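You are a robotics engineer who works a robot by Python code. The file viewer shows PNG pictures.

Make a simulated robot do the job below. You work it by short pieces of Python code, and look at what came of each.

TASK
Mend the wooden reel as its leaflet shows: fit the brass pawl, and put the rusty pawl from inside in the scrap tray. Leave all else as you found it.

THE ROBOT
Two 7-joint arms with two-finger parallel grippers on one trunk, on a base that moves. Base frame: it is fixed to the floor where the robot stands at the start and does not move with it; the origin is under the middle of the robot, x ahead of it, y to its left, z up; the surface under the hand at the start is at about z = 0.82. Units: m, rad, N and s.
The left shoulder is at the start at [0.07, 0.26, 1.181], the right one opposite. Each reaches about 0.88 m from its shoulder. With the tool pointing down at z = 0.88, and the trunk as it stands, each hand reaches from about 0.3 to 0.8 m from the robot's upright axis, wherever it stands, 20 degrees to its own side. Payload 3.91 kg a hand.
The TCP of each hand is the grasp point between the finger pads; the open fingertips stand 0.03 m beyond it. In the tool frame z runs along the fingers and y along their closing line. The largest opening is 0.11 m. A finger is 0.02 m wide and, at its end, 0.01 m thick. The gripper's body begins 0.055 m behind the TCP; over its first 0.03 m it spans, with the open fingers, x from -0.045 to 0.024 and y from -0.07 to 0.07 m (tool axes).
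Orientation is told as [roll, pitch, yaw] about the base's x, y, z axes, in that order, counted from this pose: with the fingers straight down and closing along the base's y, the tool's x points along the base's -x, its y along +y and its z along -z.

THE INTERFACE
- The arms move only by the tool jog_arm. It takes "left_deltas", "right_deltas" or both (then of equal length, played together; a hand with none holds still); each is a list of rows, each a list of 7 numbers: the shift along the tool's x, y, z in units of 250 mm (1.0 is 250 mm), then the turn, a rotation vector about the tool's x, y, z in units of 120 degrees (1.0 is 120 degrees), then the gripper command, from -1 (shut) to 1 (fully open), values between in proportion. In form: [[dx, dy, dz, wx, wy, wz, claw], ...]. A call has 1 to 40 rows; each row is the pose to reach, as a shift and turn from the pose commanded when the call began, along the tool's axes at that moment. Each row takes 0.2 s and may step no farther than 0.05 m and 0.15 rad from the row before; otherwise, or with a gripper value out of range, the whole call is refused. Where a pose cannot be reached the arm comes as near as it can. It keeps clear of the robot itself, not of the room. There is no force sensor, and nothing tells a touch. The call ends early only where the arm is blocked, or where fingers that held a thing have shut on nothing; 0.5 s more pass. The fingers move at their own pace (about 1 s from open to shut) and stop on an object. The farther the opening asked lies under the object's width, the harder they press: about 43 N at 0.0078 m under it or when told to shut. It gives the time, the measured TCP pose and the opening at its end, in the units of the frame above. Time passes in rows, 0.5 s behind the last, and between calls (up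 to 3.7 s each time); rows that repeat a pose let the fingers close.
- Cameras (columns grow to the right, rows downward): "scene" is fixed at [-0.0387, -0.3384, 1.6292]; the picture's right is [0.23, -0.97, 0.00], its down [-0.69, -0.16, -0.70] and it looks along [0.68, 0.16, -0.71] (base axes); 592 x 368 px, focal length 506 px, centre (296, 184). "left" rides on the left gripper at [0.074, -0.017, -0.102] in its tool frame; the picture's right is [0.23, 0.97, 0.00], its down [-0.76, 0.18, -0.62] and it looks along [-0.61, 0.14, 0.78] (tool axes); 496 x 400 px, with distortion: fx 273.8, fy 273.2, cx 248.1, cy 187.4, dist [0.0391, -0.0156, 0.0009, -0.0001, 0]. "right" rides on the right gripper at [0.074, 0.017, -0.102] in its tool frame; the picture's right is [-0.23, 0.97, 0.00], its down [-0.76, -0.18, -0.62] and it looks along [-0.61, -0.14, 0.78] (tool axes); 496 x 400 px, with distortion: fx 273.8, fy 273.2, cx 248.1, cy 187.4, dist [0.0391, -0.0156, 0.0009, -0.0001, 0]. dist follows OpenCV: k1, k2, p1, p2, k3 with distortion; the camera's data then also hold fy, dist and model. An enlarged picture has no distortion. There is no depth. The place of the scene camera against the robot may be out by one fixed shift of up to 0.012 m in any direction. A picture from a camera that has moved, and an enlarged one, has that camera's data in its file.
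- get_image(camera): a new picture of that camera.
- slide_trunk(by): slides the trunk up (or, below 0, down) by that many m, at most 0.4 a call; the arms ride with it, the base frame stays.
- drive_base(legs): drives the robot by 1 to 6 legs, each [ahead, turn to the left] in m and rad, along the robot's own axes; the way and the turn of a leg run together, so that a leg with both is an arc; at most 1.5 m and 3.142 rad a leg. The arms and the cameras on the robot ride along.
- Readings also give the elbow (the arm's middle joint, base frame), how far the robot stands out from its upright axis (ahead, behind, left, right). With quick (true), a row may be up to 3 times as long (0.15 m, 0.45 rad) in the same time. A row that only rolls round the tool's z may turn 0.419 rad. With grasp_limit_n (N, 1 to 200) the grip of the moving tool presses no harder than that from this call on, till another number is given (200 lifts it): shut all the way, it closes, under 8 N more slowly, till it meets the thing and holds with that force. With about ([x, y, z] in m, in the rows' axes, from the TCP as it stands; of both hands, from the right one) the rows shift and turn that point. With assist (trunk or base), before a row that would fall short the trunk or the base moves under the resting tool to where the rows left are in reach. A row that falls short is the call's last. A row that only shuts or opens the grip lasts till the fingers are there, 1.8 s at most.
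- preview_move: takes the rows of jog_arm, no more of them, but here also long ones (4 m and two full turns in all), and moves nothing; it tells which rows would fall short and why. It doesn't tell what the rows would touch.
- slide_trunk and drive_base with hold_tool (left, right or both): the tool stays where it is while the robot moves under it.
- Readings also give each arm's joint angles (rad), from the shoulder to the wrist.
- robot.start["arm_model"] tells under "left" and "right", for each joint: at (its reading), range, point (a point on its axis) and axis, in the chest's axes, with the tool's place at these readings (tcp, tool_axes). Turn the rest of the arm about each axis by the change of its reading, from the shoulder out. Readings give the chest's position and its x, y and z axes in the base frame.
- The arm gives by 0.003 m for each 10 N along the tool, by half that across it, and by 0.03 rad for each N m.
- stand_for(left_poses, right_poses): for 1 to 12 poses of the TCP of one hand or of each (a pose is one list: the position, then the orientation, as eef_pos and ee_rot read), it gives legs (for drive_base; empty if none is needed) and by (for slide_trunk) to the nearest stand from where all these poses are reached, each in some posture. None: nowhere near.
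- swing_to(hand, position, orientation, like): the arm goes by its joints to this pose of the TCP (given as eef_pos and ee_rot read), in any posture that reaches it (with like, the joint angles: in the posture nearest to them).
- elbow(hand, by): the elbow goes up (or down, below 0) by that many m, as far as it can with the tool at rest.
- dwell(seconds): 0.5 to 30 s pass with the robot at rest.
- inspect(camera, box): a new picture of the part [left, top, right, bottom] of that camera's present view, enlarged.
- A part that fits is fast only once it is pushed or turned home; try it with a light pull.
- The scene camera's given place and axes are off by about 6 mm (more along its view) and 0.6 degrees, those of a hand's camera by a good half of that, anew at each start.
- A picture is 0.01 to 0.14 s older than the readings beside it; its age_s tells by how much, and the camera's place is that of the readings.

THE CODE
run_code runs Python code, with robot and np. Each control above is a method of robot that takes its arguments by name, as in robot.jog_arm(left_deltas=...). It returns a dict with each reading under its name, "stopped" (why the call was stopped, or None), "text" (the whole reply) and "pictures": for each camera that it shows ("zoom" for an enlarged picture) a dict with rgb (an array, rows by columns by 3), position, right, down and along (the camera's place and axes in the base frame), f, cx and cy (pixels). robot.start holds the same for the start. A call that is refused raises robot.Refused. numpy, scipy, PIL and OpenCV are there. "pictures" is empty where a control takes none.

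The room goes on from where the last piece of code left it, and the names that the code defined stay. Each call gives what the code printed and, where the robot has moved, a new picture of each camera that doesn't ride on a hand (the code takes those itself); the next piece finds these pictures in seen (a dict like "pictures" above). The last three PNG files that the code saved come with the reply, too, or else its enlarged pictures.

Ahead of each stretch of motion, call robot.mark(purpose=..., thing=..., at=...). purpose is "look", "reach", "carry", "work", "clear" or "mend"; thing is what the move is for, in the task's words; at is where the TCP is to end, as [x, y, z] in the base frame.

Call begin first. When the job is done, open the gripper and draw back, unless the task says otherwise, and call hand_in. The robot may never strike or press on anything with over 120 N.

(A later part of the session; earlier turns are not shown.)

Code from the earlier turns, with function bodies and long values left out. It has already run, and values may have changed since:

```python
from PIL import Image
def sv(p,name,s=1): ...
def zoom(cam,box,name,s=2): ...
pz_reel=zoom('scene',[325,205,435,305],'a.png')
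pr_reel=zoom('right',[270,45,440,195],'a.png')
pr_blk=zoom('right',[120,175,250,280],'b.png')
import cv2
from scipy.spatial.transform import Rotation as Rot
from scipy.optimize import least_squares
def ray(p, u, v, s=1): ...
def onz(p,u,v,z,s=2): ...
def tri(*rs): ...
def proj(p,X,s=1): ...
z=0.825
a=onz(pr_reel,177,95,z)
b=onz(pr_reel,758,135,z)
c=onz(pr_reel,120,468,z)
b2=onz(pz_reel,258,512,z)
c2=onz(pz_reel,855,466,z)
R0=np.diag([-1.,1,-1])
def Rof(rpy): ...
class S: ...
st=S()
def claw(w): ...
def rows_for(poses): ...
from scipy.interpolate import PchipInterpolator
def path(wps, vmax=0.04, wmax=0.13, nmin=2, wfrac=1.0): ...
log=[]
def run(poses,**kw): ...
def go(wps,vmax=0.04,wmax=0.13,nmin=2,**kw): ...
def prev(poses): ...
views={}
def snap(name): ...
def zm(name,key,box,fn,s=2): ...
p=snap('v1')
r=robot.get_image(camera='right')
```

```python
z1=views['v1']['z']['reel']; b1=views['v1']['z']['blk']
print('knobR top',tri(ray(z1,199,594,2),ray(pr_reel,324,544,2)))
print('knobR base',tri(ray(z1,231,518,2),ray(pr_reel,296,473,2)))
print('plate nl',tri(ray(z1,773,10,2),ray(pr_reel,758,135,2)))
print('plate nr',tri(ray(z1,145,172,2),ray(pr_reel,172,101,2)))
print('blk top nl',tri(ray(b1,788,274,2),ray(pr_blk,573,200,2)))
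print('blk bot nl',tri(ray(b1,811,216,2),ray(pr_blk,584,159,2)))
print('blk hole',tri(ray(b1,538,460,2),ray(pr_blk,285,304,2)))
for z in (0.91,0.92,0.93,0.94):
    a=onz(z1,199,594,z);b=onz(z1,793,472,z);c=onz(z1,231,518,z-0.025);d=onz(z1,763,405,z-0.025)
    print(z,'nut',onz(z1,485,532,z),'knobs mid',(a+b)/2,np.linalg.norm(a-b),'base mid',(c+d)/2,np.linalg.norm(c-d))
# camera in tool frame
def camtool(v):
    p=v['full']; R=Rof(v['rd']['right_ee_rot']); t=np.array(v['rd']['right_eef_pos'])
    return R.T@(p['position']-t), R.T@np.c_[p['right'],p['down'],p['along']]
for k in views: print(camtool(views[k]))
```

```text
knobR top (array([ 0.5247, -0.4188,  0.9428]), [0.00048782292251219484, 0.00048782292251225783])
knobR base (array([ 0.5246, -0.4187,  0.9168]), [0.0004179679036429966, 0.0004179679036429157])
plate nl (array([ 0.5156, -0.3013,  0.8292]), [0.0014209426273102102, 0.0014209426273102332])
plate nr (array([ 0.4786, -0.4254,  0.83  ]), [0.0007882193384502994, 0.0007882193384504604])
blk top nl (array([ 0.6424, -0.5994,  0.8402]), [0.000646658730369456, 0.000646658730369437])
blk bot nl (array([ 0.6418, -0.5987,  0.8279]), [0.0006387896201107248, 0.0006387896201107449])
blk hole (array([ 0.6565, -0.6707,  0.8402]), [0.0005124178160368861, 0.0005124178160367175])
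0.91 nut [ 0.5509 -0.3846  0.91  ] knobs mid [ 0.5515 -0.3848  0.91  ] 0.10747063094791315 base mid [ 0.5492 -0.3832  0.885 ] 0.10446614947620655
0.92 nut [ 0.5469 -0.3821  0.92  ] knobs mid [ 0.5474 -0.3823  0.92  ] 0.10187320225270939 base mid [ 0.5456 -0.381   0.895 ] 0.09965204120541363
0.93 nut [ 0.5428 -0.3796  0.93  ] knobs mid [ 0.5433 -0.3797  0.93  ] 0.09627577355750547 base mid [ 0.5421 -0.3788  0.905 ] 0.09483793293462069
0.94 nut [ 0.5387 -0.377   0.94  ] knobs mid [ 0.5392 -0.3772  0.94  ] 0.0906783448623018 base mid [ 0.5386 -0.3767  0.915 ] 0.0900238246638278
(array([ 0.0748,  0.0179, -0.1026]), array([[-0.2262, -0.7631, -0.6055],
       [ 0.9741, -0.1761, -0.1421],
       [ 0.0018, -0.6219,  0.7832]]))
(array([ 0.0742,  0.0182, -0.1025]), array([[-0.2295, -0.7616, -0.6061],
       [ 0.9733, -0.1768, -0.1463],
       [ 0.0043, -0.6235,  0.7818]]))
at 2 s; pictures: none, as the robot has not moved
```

```python
def circ(c,r,z,n=72):
    a=np.linspace(0,2*np.pi,n); return np.c_[c[0]+r*np.cos(a),c[1]+r*np.sin(a),np.full(n,z)]
def overlay(p,curves,fn,s=2,pts=None):
    im=np.array(Image.fromarray(p['rgb'].astype(np.uint8)).resize((int(p['rgb'].shape[1]*s),int(p['rgb'].shape[0]*s)),Image.LANCZOS))
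    cols=[(255,0,0),(0,255,255),(0,255,0),(255,0,255),(0,100,255),(255,255,255)]
    for i,c in enumerate(curves):
        uv=proj(p,c,s)-0.5
        cv2.polylines(im,[np.round(uv*16).astype(np.int32)],False,cols[i%6],1,cv2.LINE_AA,4)
    Image.fromarray(im).save(fn)
ax=np.array([0.538,-0.3765])
def hit_cyl(p,u,v,c,r,s=2):
    o,d=ray(p,u,v,s); o2=o[:2]-c; A=d[:2]@d[:2];B=2*o2@d[:2];C=o2@o2-r*r
    t=(-B-np.sqrt(B*B-4*A*C))/(2*A); return o+t*d
rn=np.linalg.norm(onz(z1,397,528,0.9415)-onz(z1,574,528,0.9415))/2; print('r nut',rn)
rh=np.linalg.norm(onz(z1,391,487,0.929)-onz(z1,583,487,0.929))/2; print('r hub',rh)
print('nut top',hit_cyl(z1,486,447,ax,rn),'nut bot',hit_cyl(z1,486,421,ax,rn),'hub top',hit_cyl(z1,487,397,ax,rh),'hub bot',hit_cyl(z1,487,373,ax,rh))
print('hole d',np.linalg.norm(onz(z1,464,532,0.9415)-onz(z1,507,532,0.9415)))
CT=np.array([0.0744,0.0175,-0.1023])
CR=(camtool(views['v0'])[1]+camtool(views['v1'])[1])/2; u_,_,vt_=np.linalg.svd(CR); CR=u_@vt_
def intool(p):
    q=dict(p); q['position']=CT; q['right'],q['down'],q['along']=CR.T; return q
def fing(w):
    return [np.array([[0.01,s*w/2,-0.03],[0.01,s*w/2,0.03],[-0.01,s*w/2,0.03],[-0.01,s*w/2,-0.03]]) for s in(-1,1)]
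f1=zm('v1','fing',[150,110,370,280],'a.png')
overlay(intool(f1),fing(0.0436),'b.png')
overlay(intool(views['v0']['full']),fing(0.11),'c.png')
```

```text
r nut 0.01299614886586823
r hub 0.014850052826667228
nut top [ 0.5268 -0.3699  0.9421] nut bot [ 0.5267 -0.3701  0.9323] hub top [ 0.5251 -0.3691  0.9276] hub bot [ 0.5251 -0.3692  0.917 ]
hole d 0.006328875998614483
at 2 s; pictures: a.png, b.png, c.png
```

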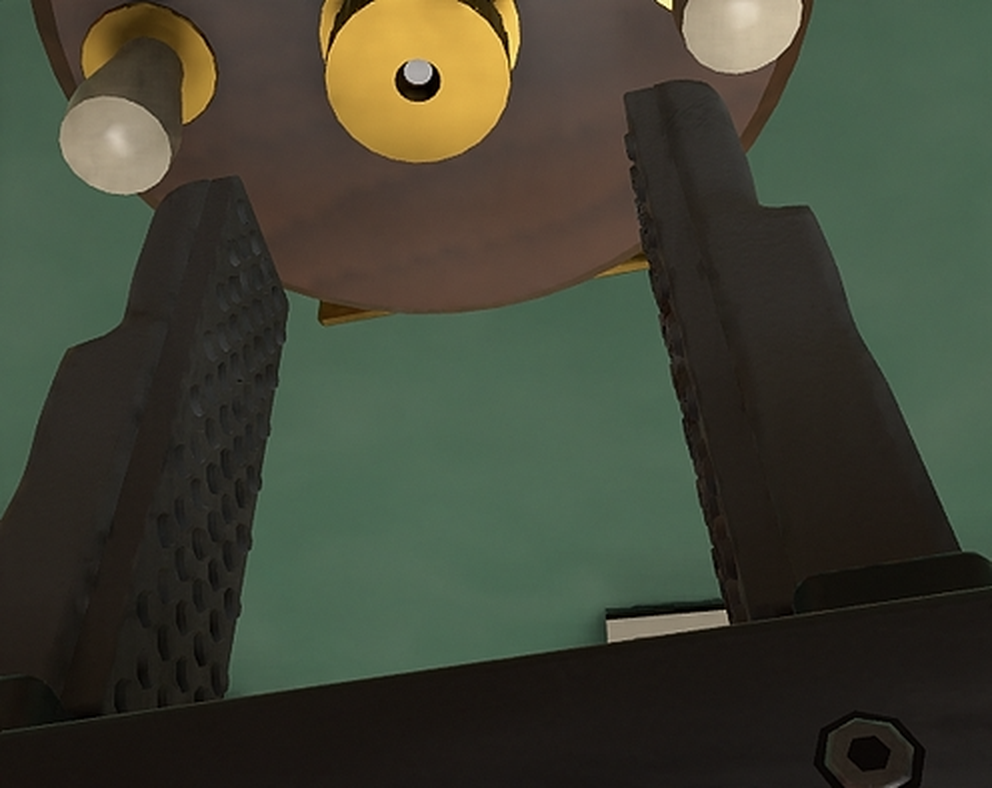

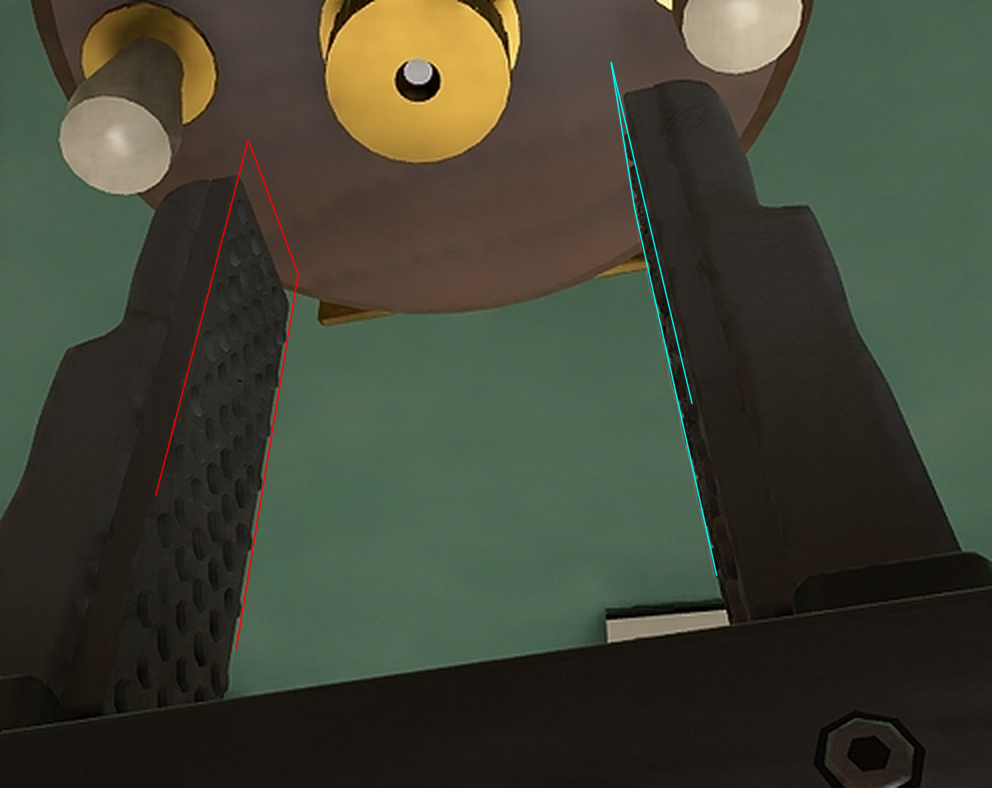

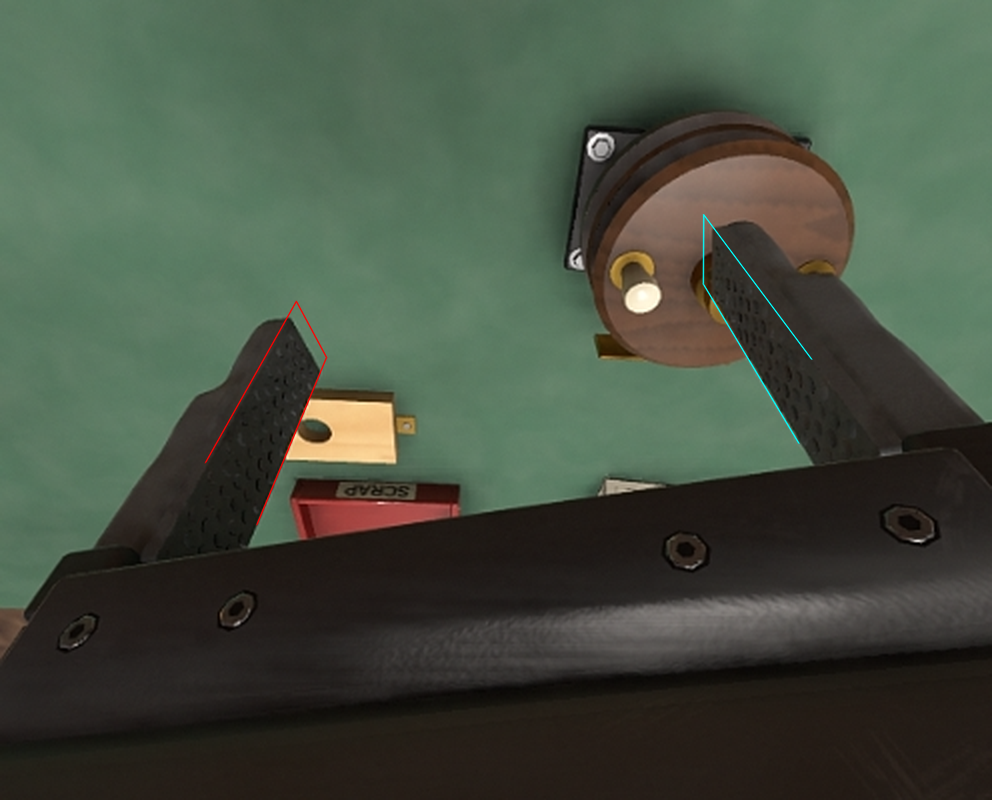

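```python
def sh(r,dy): return (r[0]+np.array([0,dy,0]),r[1])
F0=intool(views['v0']['full']);F1=intool(f1);Fr=intool(pr_reel);Fb=intool(pr_blk)
w0=0.055;w1=0.0218
print('near',tri(sh(ray(F1,238,177,2),w1),sh(ray(F1,624,95,2),-w1),sh(ray(F0,290,318,2),w0),sh(ray(Fr,507,362,2),-w0)))
print('near L',tri(sh(ray(F1,238,177,2),w1),sh(ray(F0,290,318,2),w0)),'near R',tri(sh(ray(F1,624,95,2),-w1),sh(ray(Fr,507,362,2),-w0)))
print('far',tri(sh(ray(F1,287,298,2),w1),sh(ray(Fb,306,78,2),w0),sh(ray(Fr,507,540,2),-w0)))
for yaw in (2,4,5.0,5.3):
    prev([([0.538,-0.3765,0.96],[0,0,-0.28],0.04)]+[([0.538,-0.3765,0.96],[0,0,y],0.04) for y in np.linspace(0,yaw,14)])
```

```text
near (array([0.0096, 0.0001, 0.0222]), [0.00047143720007336847, 0.00044636294293114295, 0.0002734112991808399, 0.0003223244280919384])
near L (array([ 0.0081, -0.0012,  0.0248]), [3.2233905949893556e-05, 3.2233905949894504e-05]) near R (array([0.0085, 0.0007, 0.0247]), [0.00010744014588580448, 0.00010744014588582023])
far (array([-0.009 ,  0.    ,  0.0225]), [0.0006315210852294439, 0.0003495670262062969, 0.0003049682210022472])
every row is in reach
every row is in reach
every row is in reach
every row is in reach
at 2 s; pictures: scene
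```

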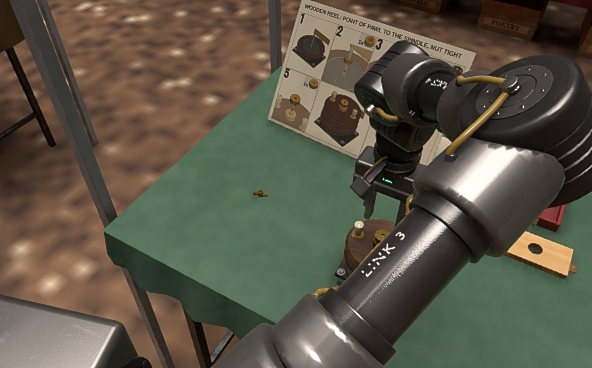

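```python
TIP=np.array([-0.001,-0.0003,0.0247])
def toolpose(p):
    R=np.c_[p['right'],p['down'],p['along']]@CR.T
    return np.array(p['position'])-R@CT,R
t,R=toolpose(views['v1']['full']); tipw=t+R@TIP; print(t,Rot.from_matrix(R@R0).as_euler('xyz'),tipw)
tgt=st.pos+np.array([ax[0],ax[1],0.9312])-tipw; print(tgt)
robot.mark(purpose='reach',thing='nut',at=tgt.tolist())
r=go([(tgt,[0,0,-0.28],0.038)],vmax=0.02)
p=snap('v2'); sv(p,'a.png',2); z2=zm('v2','nut',[190,100,310,200],'b.png')
t,R=toolpose(p); print(t,Rot.from_matrix(R@R0).as_euler('xyz'),t+R@TIP)
```

```text
[ 0.5392 -0.3731  0.9995] [ 0.0046  0.0023 -0.2816] [ 0.5401 -0.3735  0.9747]
[ 0.5379 -0.377   0.9565]
rows 3 t 2.7 stopped None 
 cmd [ 0.5379 -0.377   0.9565] [ 0.    0.   -0.28] meas [0.5368, -0.3769, 0.9569] [0.006, 0.001, -0.28] w 0.0374 
 q [-1.002, 2.471, 0.679, 1.726, -0.998, 0.358, 2.813] chest [-0.0004, 0.001, 1.1801]
[ 0.538  -0.3756  0.9578] [ 0.0066 -0.0007 -0.2802] [ 0.5389 -0.376   0.9331]
at 3 s; pictures: scene, a.png, b.png
```

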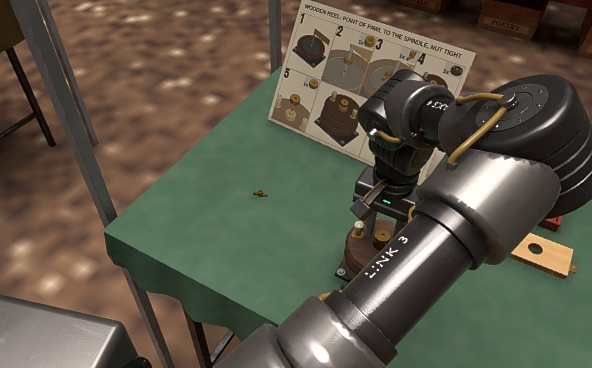

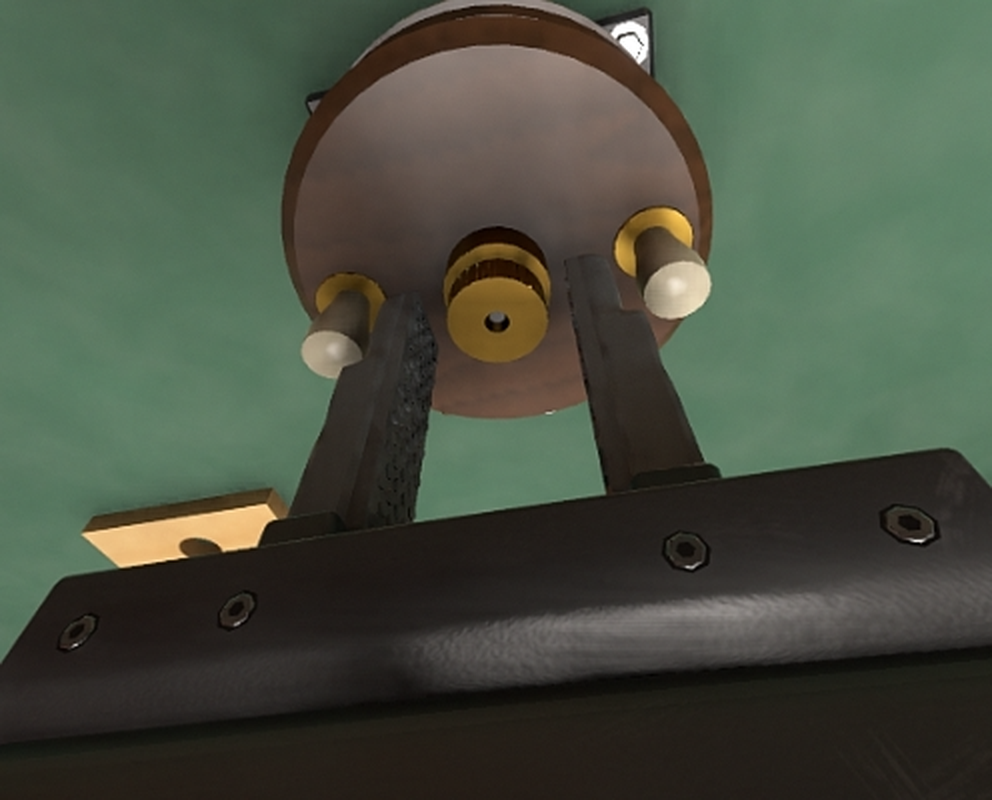

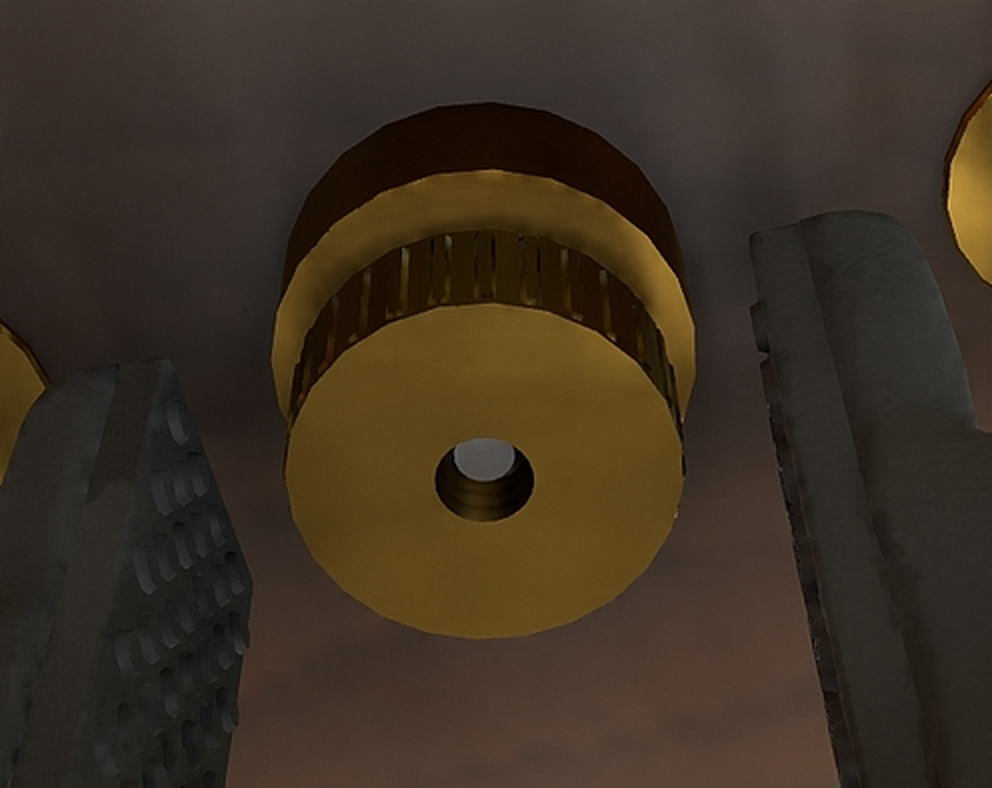

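```python
from scipy.ndimage import map_coordinates, gaussian_filter
def edgepts(p,c,r,z,search=4,angs=None,sig=0.8,minc=2.0):
    im=np.stack([gaussian_filter(p['rgb'][...,k].astype(float),sig) for k in range(3)],-1)
    a=np.linspace(0,2*np.pi,90,endpoint=False) if angs is None else np.array(angs)
    P=np.c_[c[0]+r*np.cos(a),c[1]+r*np.sin(a),np.full(len(a),z)]
    T=np.c_[-np.sin(a),np.cos(a),0*a]*1e-5
    uv=proj(p,P); tt=proj(p,P+T)-uv; nn=np.c_[tt[:,1],-tt[:,0]]; nn/=np.linalg.norm(nn,axis=1)[:,None]
    s=np.arange(-search,search+0.01,0.2); out=[]
    for q,n in zip(uv,nn):
        L=q+s[:,None]*n
        if L.min()<1 or L[:,0].max()>im.shape[1]-1 or L[:,1].max()>im.shape[0]-1: continue
        pr=np.stack([map_coordinates(im[...,k],[L[:,1]-.5,L[:,0]-.5],order=1) for k in range(3)],-1)
        g=gaussian_filter(np.linalg.norm(np.gradient(pr,axis=0),axis=1),2)/0.2; i=g.argmax()
        if g[i]>minc and 0<i<len(s)-1: out.append(L[i])
    return np.array(out)
def fitcirc(p,c,r,z,free='z',search=4,angs=None,it=3,minc=2.0):
    c=np.array(c[:2],float)
    for k in range(it):
        E=edgepts(p,c,r,z,search if k==0 else min(search,2.5),angs,minc=minc)
        rs=[ray(p,u,v) for u,v in E]; o=rs[0][0]; D=np.array([d for _,d in rs])
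        def res(x):
            zz=x[2] if free=='z' else z; rr=x[2] if free=='r' else r
            Q=o+D*((zz-o[2])/D[:,2])[:,None]; return (np.linalg.norm(Q[:,:2]-x[:2],axis=1)-rr)*1000
        so=least_squares(res,[*c,z if free=='z' else r],loss='cauchy',f_scale=0.06,x_scale=1e-3)
        c=so.x[:2]
        if free=='z': z=so.x[2]
        elif free=='r': r=so.x[2]
    return np.r_[c,z],r,float(np.median(abs(so.fun))),len(E)
T2=intool(z2)
g=onz(T2,485,479,0.0155); print(g)
print(fitcirc(T2,g,0.013,0.0155,search=8))
print(fitcirc(z1,ax,0.013,0.9418))
print(fitcirc(z2,onz(z2,485,479,0.942),0.013,0.942,search=8))
print(tri(ray(z1,485,532,2),ray(z2,485,479,2)))
n2=fitcirc(T2,g,0.013,0.0155,search=8)[0]
overlay(T2,[circ(n2,0.013,n2[2]),circ(n2,0.013,n2[2]+0.010),circ(n2,0.015,n2[2]+0.014),circ(n2,0.015,n2[2]+0.024),circ(n2,0.002,n2[2]+0.004)],'a.png')
```

```text
[0.     0.     0.0155]
(array([-0.0011, -0.0003,  0.0171]), 0.013, 0.03884997429626832, 90)
(array([ 0.5388, -0.377 ,  0.9402]), 0.013, 0.033039179524709666, 88)
(array([ 0.5391, -0.3761,  0.9407]), 0.013, 0.02990012702160788, 90)
(array([ 0.538 , -0.376 ,  0.9421]), [0.0005094901429288161, 0.0005094901429289307])
at 3 s; pictures: a.png
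```

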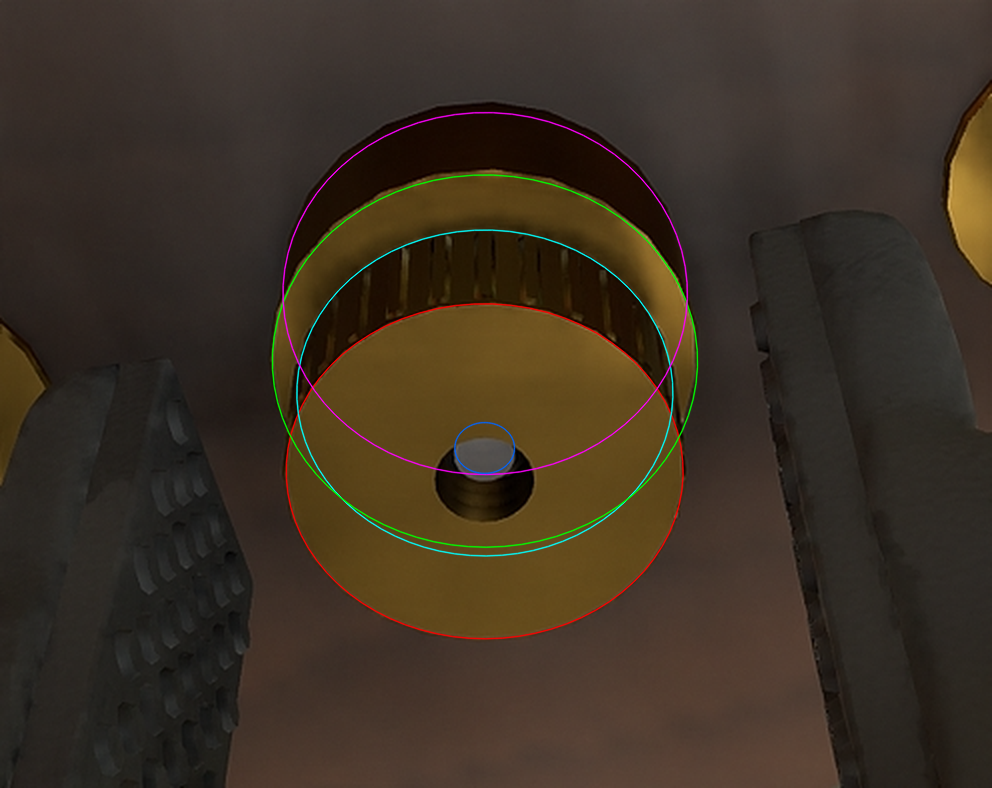

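```python
NUT=st.pos+np.array([0,0,-0.0015])
robot.mark(purpose='reach',thing='nut',at=NUT.tolist())
r=run([(NUT,[0,0,-0.28],0.032),(NUT,[0,0,-0.28],0.0)])
def nutlook(name,fn='b.png',g=None):
    p=snap(name); z=zm(name,'nut',[190,100,310,200],fn); T=intool(z)
    g=nutlook.g if g is None else g
    f=fitcirc(T,g,0.013,g[2],search=10); nutlook.g=f[0]; print('nut in tool',f); return p
nutlook.g=n2-np.array([0,0,0.0015])
nutlook('v3','a.png')
def roll(y1,step=0.36,**kw):
    y0=st.rpy[2]; n=max(2,int(np.ceil(abs(y1-y0)/step))+1)
    v=np.ones(n); v[0]=v[-1]=0.5; ys=y0+np.cumsum(v)/v.sum()*(y1-y0)
    return run([(st.pos.copy(),[0,0,y],st.w) for y in ys],**kw)
if 0.021<r['right_width']<0.0275:
    robot.mark(purpose='work',thing='nut',at=NUT.tolist())
    roll(-0.28+np.pi/2,step=0.25)
    p=nutlook('v4','b.png'); sv(p,'c.png',2)
```

```text
rows 2 t 3.4 stopped None 
 cmd [ 0.5379 -0.377   0.955 ] [ 0.    0.   -0.28] meas [0.5368, -0.3761, 0.9567] [0.008, 0.003, -0.28] w 0.0246 
 q [-1.004, 2.47, 0.677, 1.723, -0.995, 0.358, 2.81] chest [-0.0002, 0.0011, 1.1801]
nut in tool (array([-0.0007, -0.0002,  0.0162]), 0.013, 0.038455851377901945, 84)
rows 8 t 5.5 stopped None 
 cmd [ 0.5379 -0.377   0.955 ] [0.     0.     1.2908] meas [0.5371, -0.3759, 0.9568] [0.0, -0.006, 1.296] w 0.0241 
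 q [-0.962, 2.519, 0.565, 1.737, -0.887, 0.386, 1.271] chest [-0.0009, 0.0003, 1.1818]
nut in tool (array([-0.0005, -0.0003,  0.0164]), 0.013, 0.02922097344464688, 76)
at 5 s; pictures: scene, a.png, b.png, c.png
```

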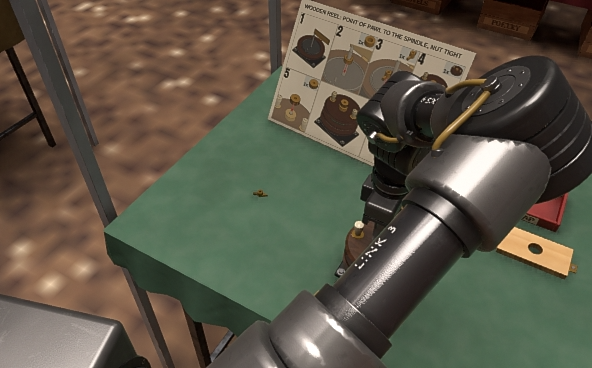

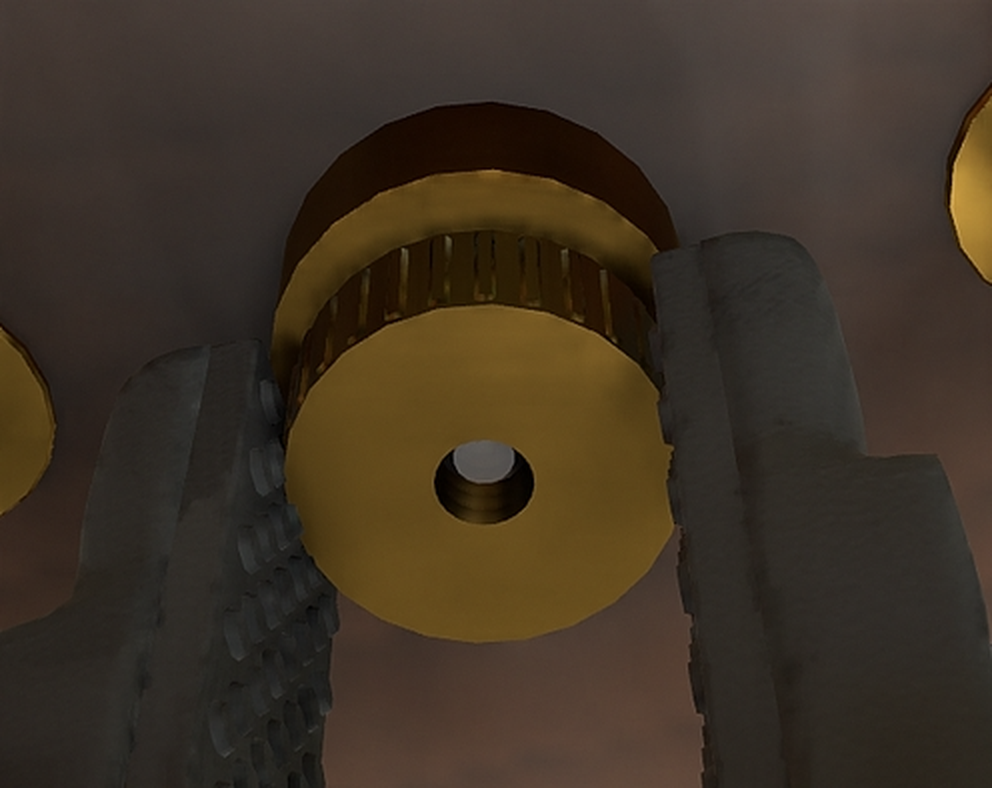

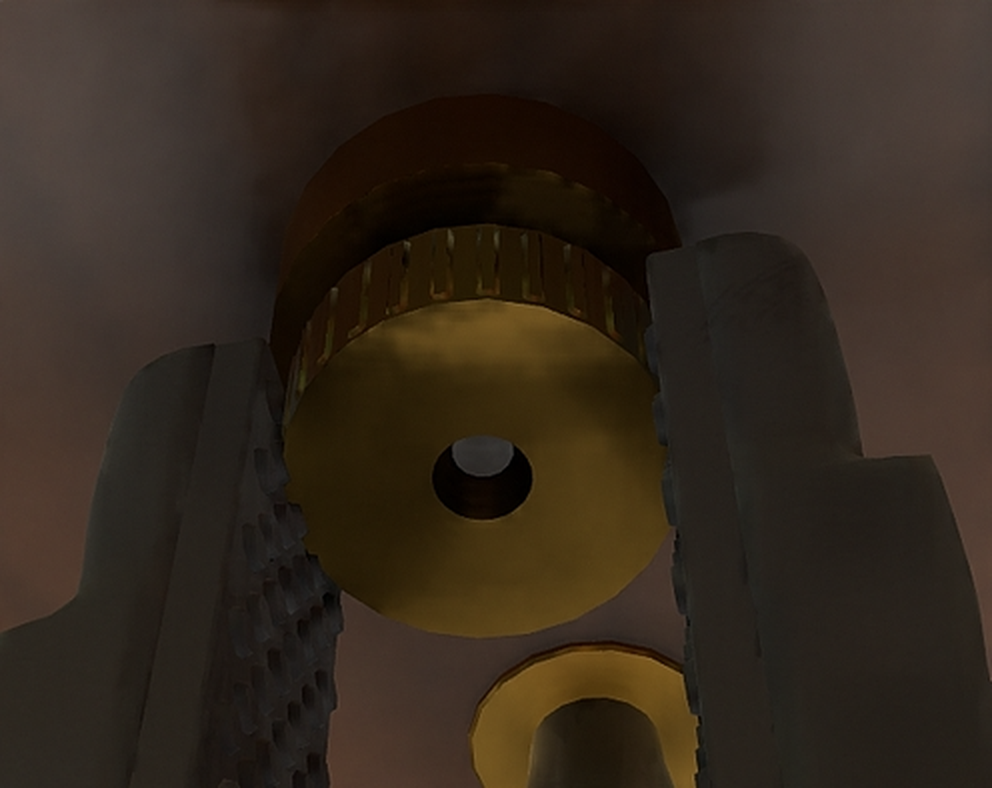

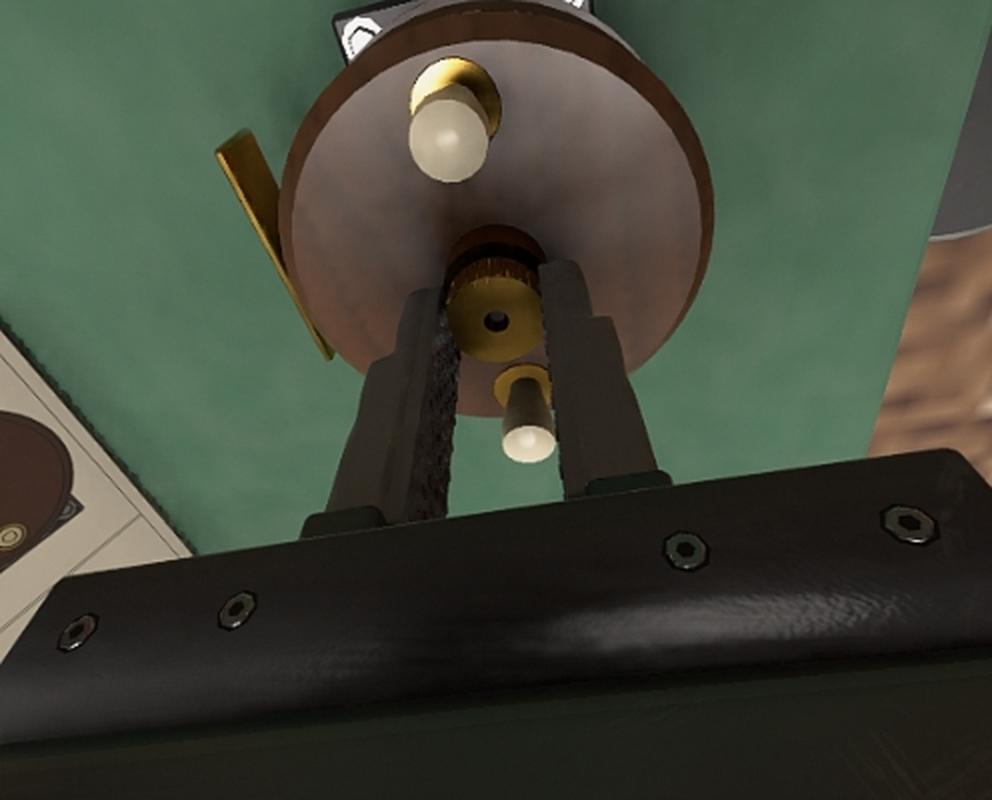

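```python
robot.mark(purpose='work',thing='nut',at=NUT.tolist())
roll(5.2)
p=nutlook('v5','b.png'); sv(p,'c.png',2)
```

```text
rows 12 t 8.2 stopped None 
 cmd [ 0.5379 -0.377   0.955 ] [0.  0.  5.2] meas [0.5382, -0.3777, 0.956] [0.003, -0.003, -1.077] w 0.0241 
 q [-0.946, 2.531, 0.534, 1.742, -0.862, 0.387, -2.628] chest [-0.0006, 0.0001, 1.1814]
nut in tool (array([-0.0005, -0.0003,  0.0164]), 0.013, 0.03840348837787222, 81)
at 8 s; pictures: scene, b.png, c.png
```

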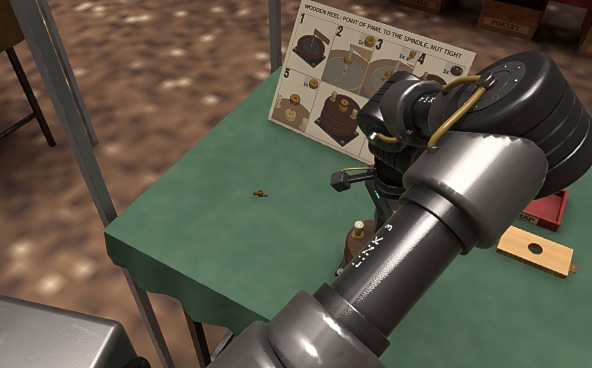

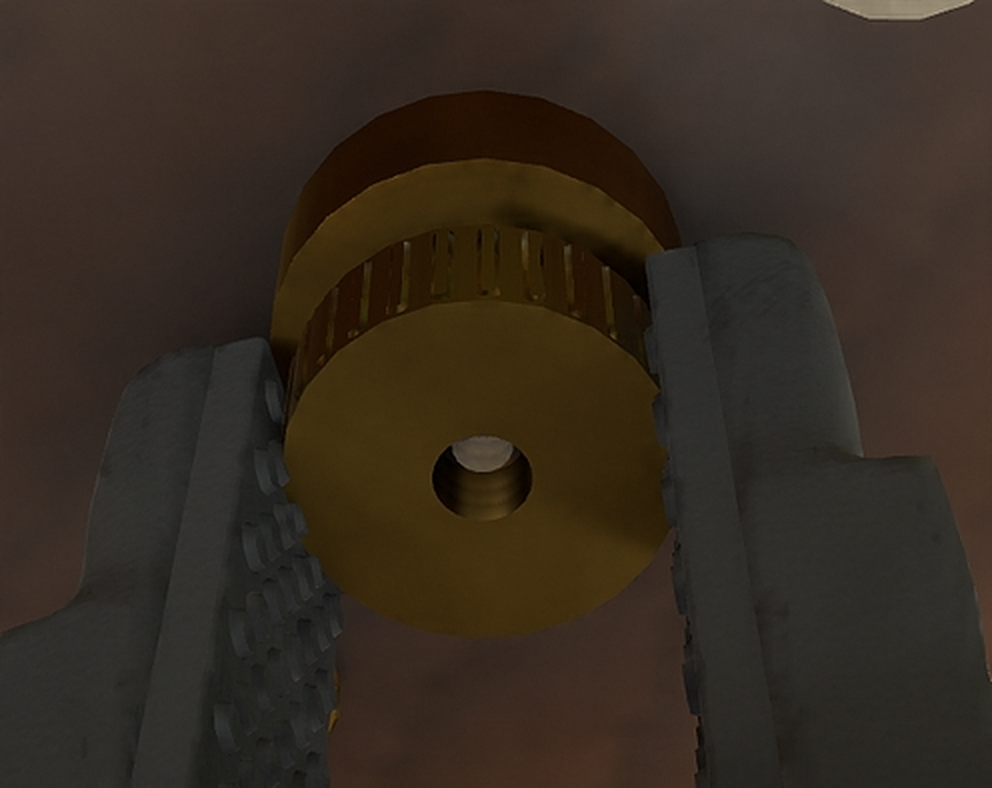

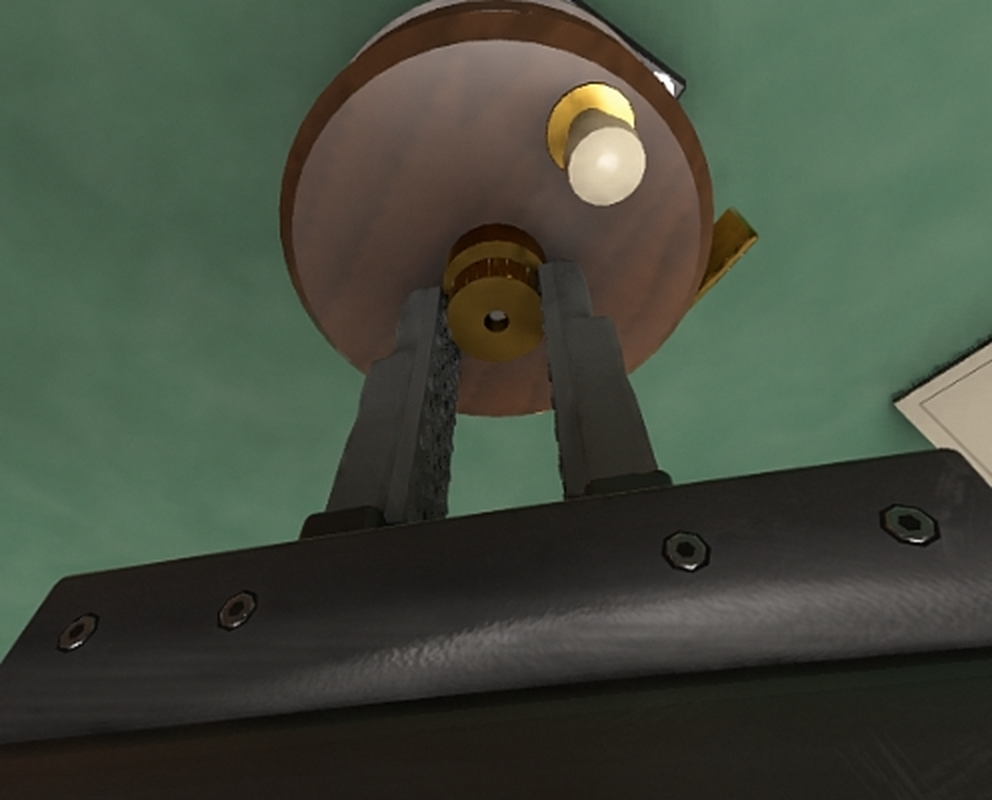

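```python
def gap(name):
    T=intool(views[name]['z']['nut'])
    n=fitcirc(T,nutlook.g,0.013,nutlook.g[2],search=10)[0]
    im=gaussian_filter(T['rgb'].astype(float),(0.8,0.8,0))
    a=np.arctan2(CT[1],CT[0])+np.linspace(-0.9,0.9,40); ds=np.arange(0.011,0.045,0.00005); pr=[]
    for d in ds:
        uv=proj(T,np.c_[n[0]+0.015*np.cos(a),n[1]+0.015*np.sin(a),0*a+n[2]+d])
        pr.append([map_coordinates(im[...,k],[uv[:,1]-.5,uv[:,0]-.5],order=1,mode='nearest').mean() for k in range(3)])
    g=np.gradient(np.array(pr),axis=0); g=gaussian_filter(g,(4,0))
    return round(ds[g[:,1].argmin()]*1000,2),round(ds[g[:,2].argmax()]*1000,2)
print([ (k,gap(k)) for k in ('v2','v3','v4','v5')])
robot.mark(purpose='work',thing='nut',at=(NUT+[0,0,0.004]).tolist())
run([(NUT+[0,0,0.004],st.rpy,0.0)])
nutlook('v6'); print(gap('v6'))
```

```text
[('v2', (np.float64(14.7), np.float64(25.6))), ('v3', (np.float64(14.75), np.float64(25.65))), ('v4', (np.float64(15.3), np.float64(26.4))), ('v5', (np.float64(15.8), np.float64(26.9)))]
rows 1 t 8.7 stopped None 
 cmd [ 0.5379 -0.377   0.959 ] [0.  0.  5.2] meas [0.5383, -0.3777, 0.956] [0.001, -0.003, -1.078] w 0.024 
 q [-0.944, 2.531, 0.534, 1.745, -0.862, 0.389, -2.625] chest [0.0016, -0.0011, 1.1814]
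nut in tool (array([-0.0005, -0.0003,  0.0164]), 0.013, 0.03578901080905118, 84)
(np.float64(15.8), np.float64(26.9))
at 9 s; pictures: scene, b.png
```

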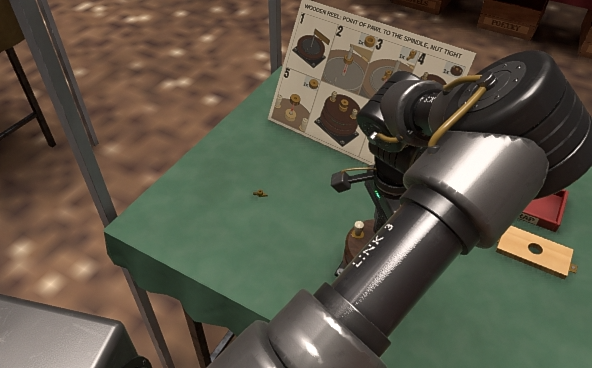

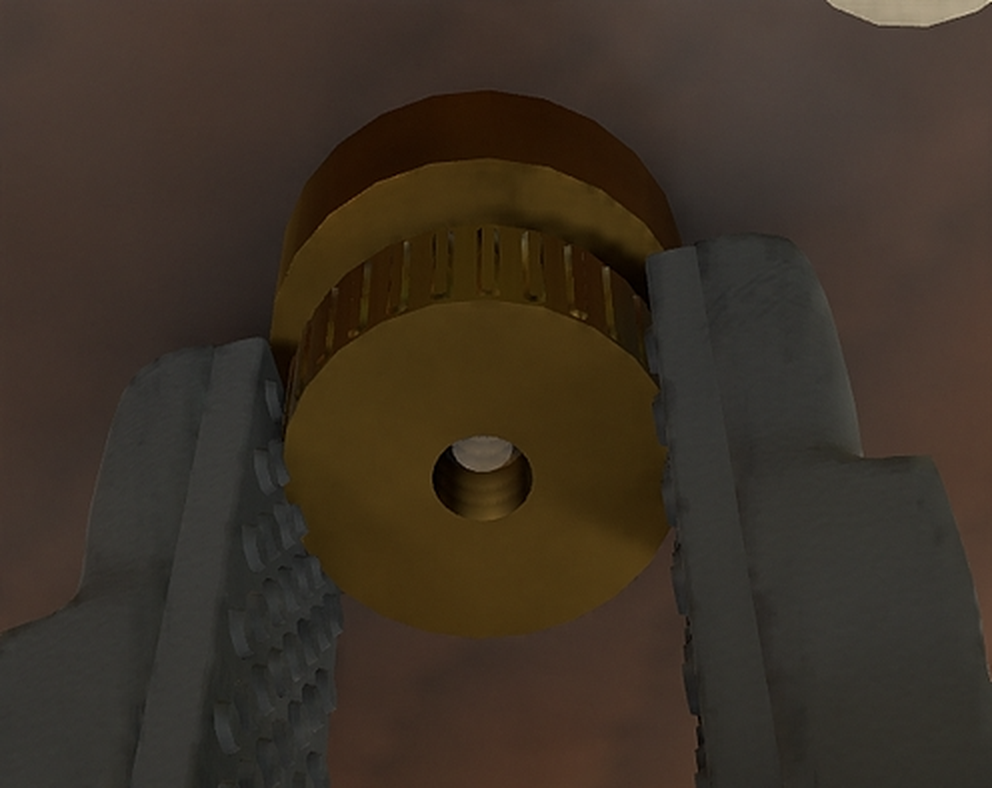

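```python
turned=5.48
def unscrew(name,dz):
    global turned
    P=NUT+[0,0,dz]
    robot.mark(purpose='reach',thing='nut',at=P.tolist())
    run([(P,st.rpy,0.0),(P,st.rpy,0.034)])
    roll(-0.28,step=0.41)
    r=run([(P,st.rpy,0.0)])
    assert 0.022<r['right_width']<0.027
    robot.mark(purpose='work',thing='nut',at=(P+[0,0,0.004]).tolist())
    P2=P+[0,0,0.004]
    run([(P+[0,0,0.002],[0,0,-0.2],0.0),(P2,[0,0,-0.06],0.0)]+[(P2,[0,0,y],0.0) for y in list(np.linspace(0.25,5.05,13))+[5.25]])
    turned+=5.53
    nutlook(name); print(gap(name),turned/2/np.pi)
unscrew('v7',0.001)
```

```text
rows 2 t 9.6 stopped None 
 cmd [ 0.5379 -0.377   0.956 ] [0.  0.  5.2] meas [0.5376, -0.3778, 0.9564] [0.002, -0.003, -1.08] w 0.0341 
 q [-0.946, 2.531, 0.532, 1.744, -0.86, 0.387, -2.625] chest [0.0005, 0.0011, 1.1812]
rows 15 t 13.1 stopped None 
 cmd [ 0.5379 -0.377   0.956 ] [ 0.    0.   -0.28] meas [0.5376, -0.3778, 0.9562] [-0.001, 0.001, -0.282] w 0.0341 
 q [-1.094, 2.41, 0.871, 1.7, -1.166, 0.3, 2.758] chest [-0.0, -0.0, 1.1815]
rows 1 t 13.9 stopped None 
 cmd [ 0.5379 -0.377   0.956 ] [ 0.    0.   -0.28] meas [0.5381, -0.377, 0.9557] [0.001, 0.001, -0.284] w 0.0247 
 q [-1.094, 2.41, 0.871, 1.7, -1.164, 0.3, 2.759] chest [0.0001, 0.0002, 1.1815]
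rows 16 t 17.5 stopped None 
 cmd [ 0.5379 -0.377   0.96  ] [0.   0.   5.25] meas [0.5361, -0.3776, 0.9572] [-0.002, 0.001, -1.03] w 0.0247 
 q [-0.941, 2.538, 0.525, 1.744, -0.853, 0.398, -2.672] chest [0.0008, 0.0006, 1.1807]
nut in tool (array([-0.001 , -0.0003,  0.0158]), 0.013, 0.041208941402027556, 86)
(np.float64(16.6), np.float64(27.65)) 1.7522959234417679
at 18 s; pictures: scene, b.png
```

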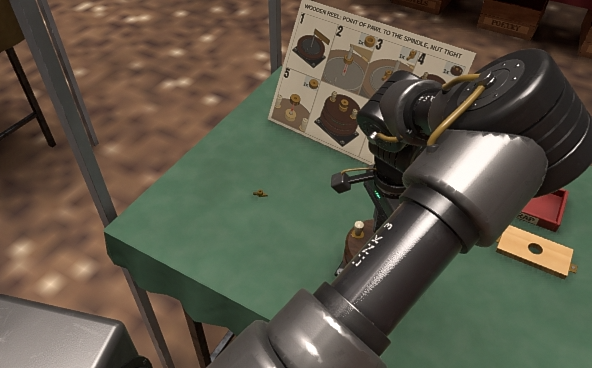

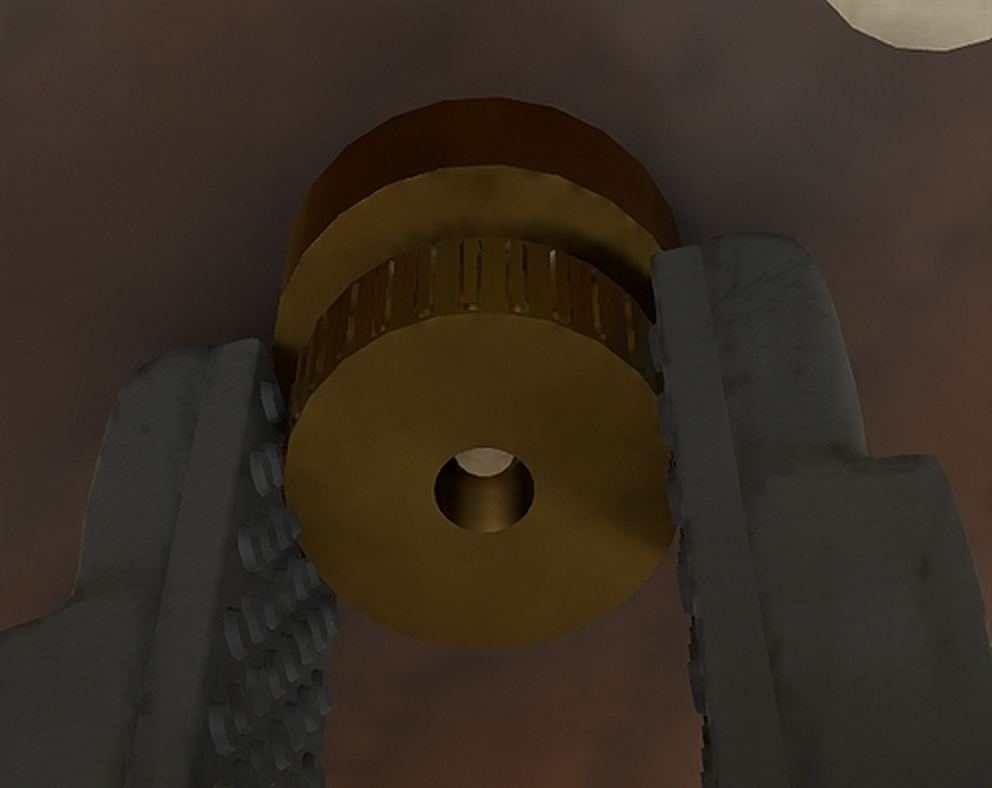

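```python
unscrew('v8',0.002)
```

```text
rows 2 t 18.4 stopped None 
 cmd [ 0.5379 -0.377   0.957 ] [0.   0.   5.25] meas [0.5366, -0.3778, 0.9572] [-0.002, -0.001, -1.028] w 0.0337 
 q [-0.942, 2.539, 0.524, 1.74, -0.852, 0.398, -2.674] chest [0.0005, 0.0008, 1.1808]
rows 15 t 21.9 stopped None 
 cmd [ 0.5379 -0.377   0.957 ] [ 0.    0.   -0.28] meas [0.5364, -0.3777, 0.9568] [0.001, 0.0, -0.279] w 0.0337 
 q [-1.094, 2.409, 0.874, 1.7, -1.168, 0.3, 2.754] chest [0.0005, 0.0009, 1.1802]
rows 1 t 22.7 stopped None 
 cmd [ 0.5379 -0.377   0.957 ] [ 0.    0.   -0.28] meas [0.5376, -0.3766, 0.9573] [0.002, 0.001, -0.28] w 0.0244 
 q [-1.094, 2.407, 0.874, 1.698, -1.166, 0.3, 2.756] chest [0.0004, 0.001, 1.1802]
rows 16 t 26.3 stopped None 
 cmd [ 0.5379 -0.377   0.961 ] [0.   0.   5.25] meas [0.5385, -0.3769, 0.9576] [-0.002, -0.001, -1.028] w 0.0244 
 q [-0.937, 2.539, 0.52, 1.745, -0.852, 0.398, -2.67] chest [0.0011, 0.0006, 1.1805]
nut in tool (array([-0.0008, -0.0003,  0.0155]), 0.013, 0.03860437153441285, 80)
(np.float64(17.6), np.float64(28.75)) 2.6324227587399496
at 26 s; pictures: scene, b.png
```

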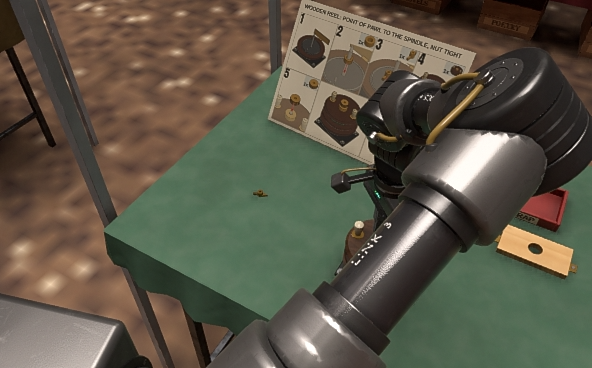

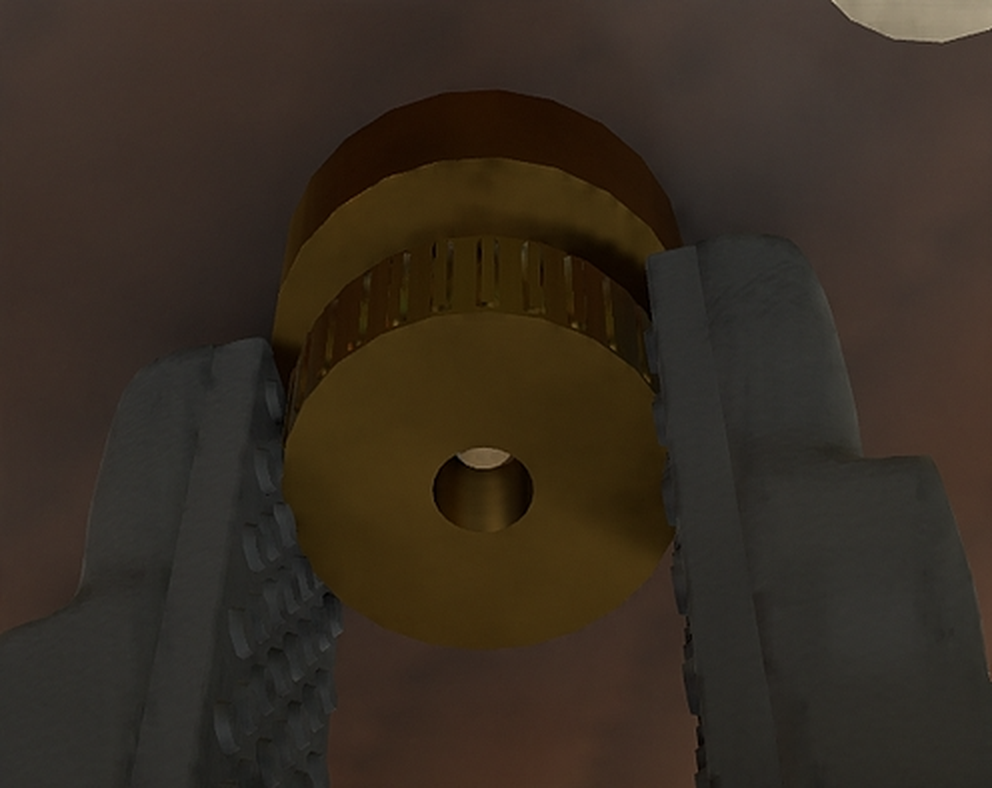

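```python
unscrew('v9',0.003)
```

```text
rows 2 t 27.2 stopped None 
 cmd [ 0.5379 -0.377   0.958 ] [0.   0.   5.25] meas [0.5371, -0.3763, 0.9592] [-0.002, -0.004, -1.034] w 0.0343 
 q [-0.937, 2.541, 0.52, 1.742, -0.852, 0.4, -2.665] chest [0.0005, 0.0008, 1.1806]
rows 15 t 30.7 stopped None 
 cmd [ 0.5379 -0.377   0.958 ] [ 0.    0.   -0.28] meas [0.5374, -0.3771, 0.9585] [0.0, 0.001, -0.282] w 0.0343 
 q [-1.093, 2.409, 0.871, 1.702, -1.166, 0.298, 2.758] chest [0.0007, -0.0002, 1.1818]
rows 1 t 31.3 stopped None 
 cmd [ 0.5379 -0.377   0.958 ] [ 0.    0.   -0.28] meas [0.5373, -0.3761, 0.9589] [-0.002, 0.001, -0.279] w 0.0248 
 q [-1.093, 2.409, 0.871, 1.698, -1.164, 0.3, 2.756] chest [0.0007, 0.0003, 1.1818]
rows 16 t 35.0 stopped None 
 cmd [ 0.5379 -0.377   0.962 ] [0.   0.   5.25] meas [0.5382, -0.3778, 0.9596] [0.0, -0.002, -1.034] w 0.0248 
 q [-0.932, 2.539, 0.52, 1.745, -0.853, 0.401, -2.667] chest [0.0006, -0.0001, 1.1792]
nut in tool (array([-0.0005, -0.0003,  0.0161]), 0.013, 0.04011076364744421, 86)
(np.float64(18.4), np.float64(29.45)) 3.5125495940381306
at 35 s; pictures: scene, b.png
```

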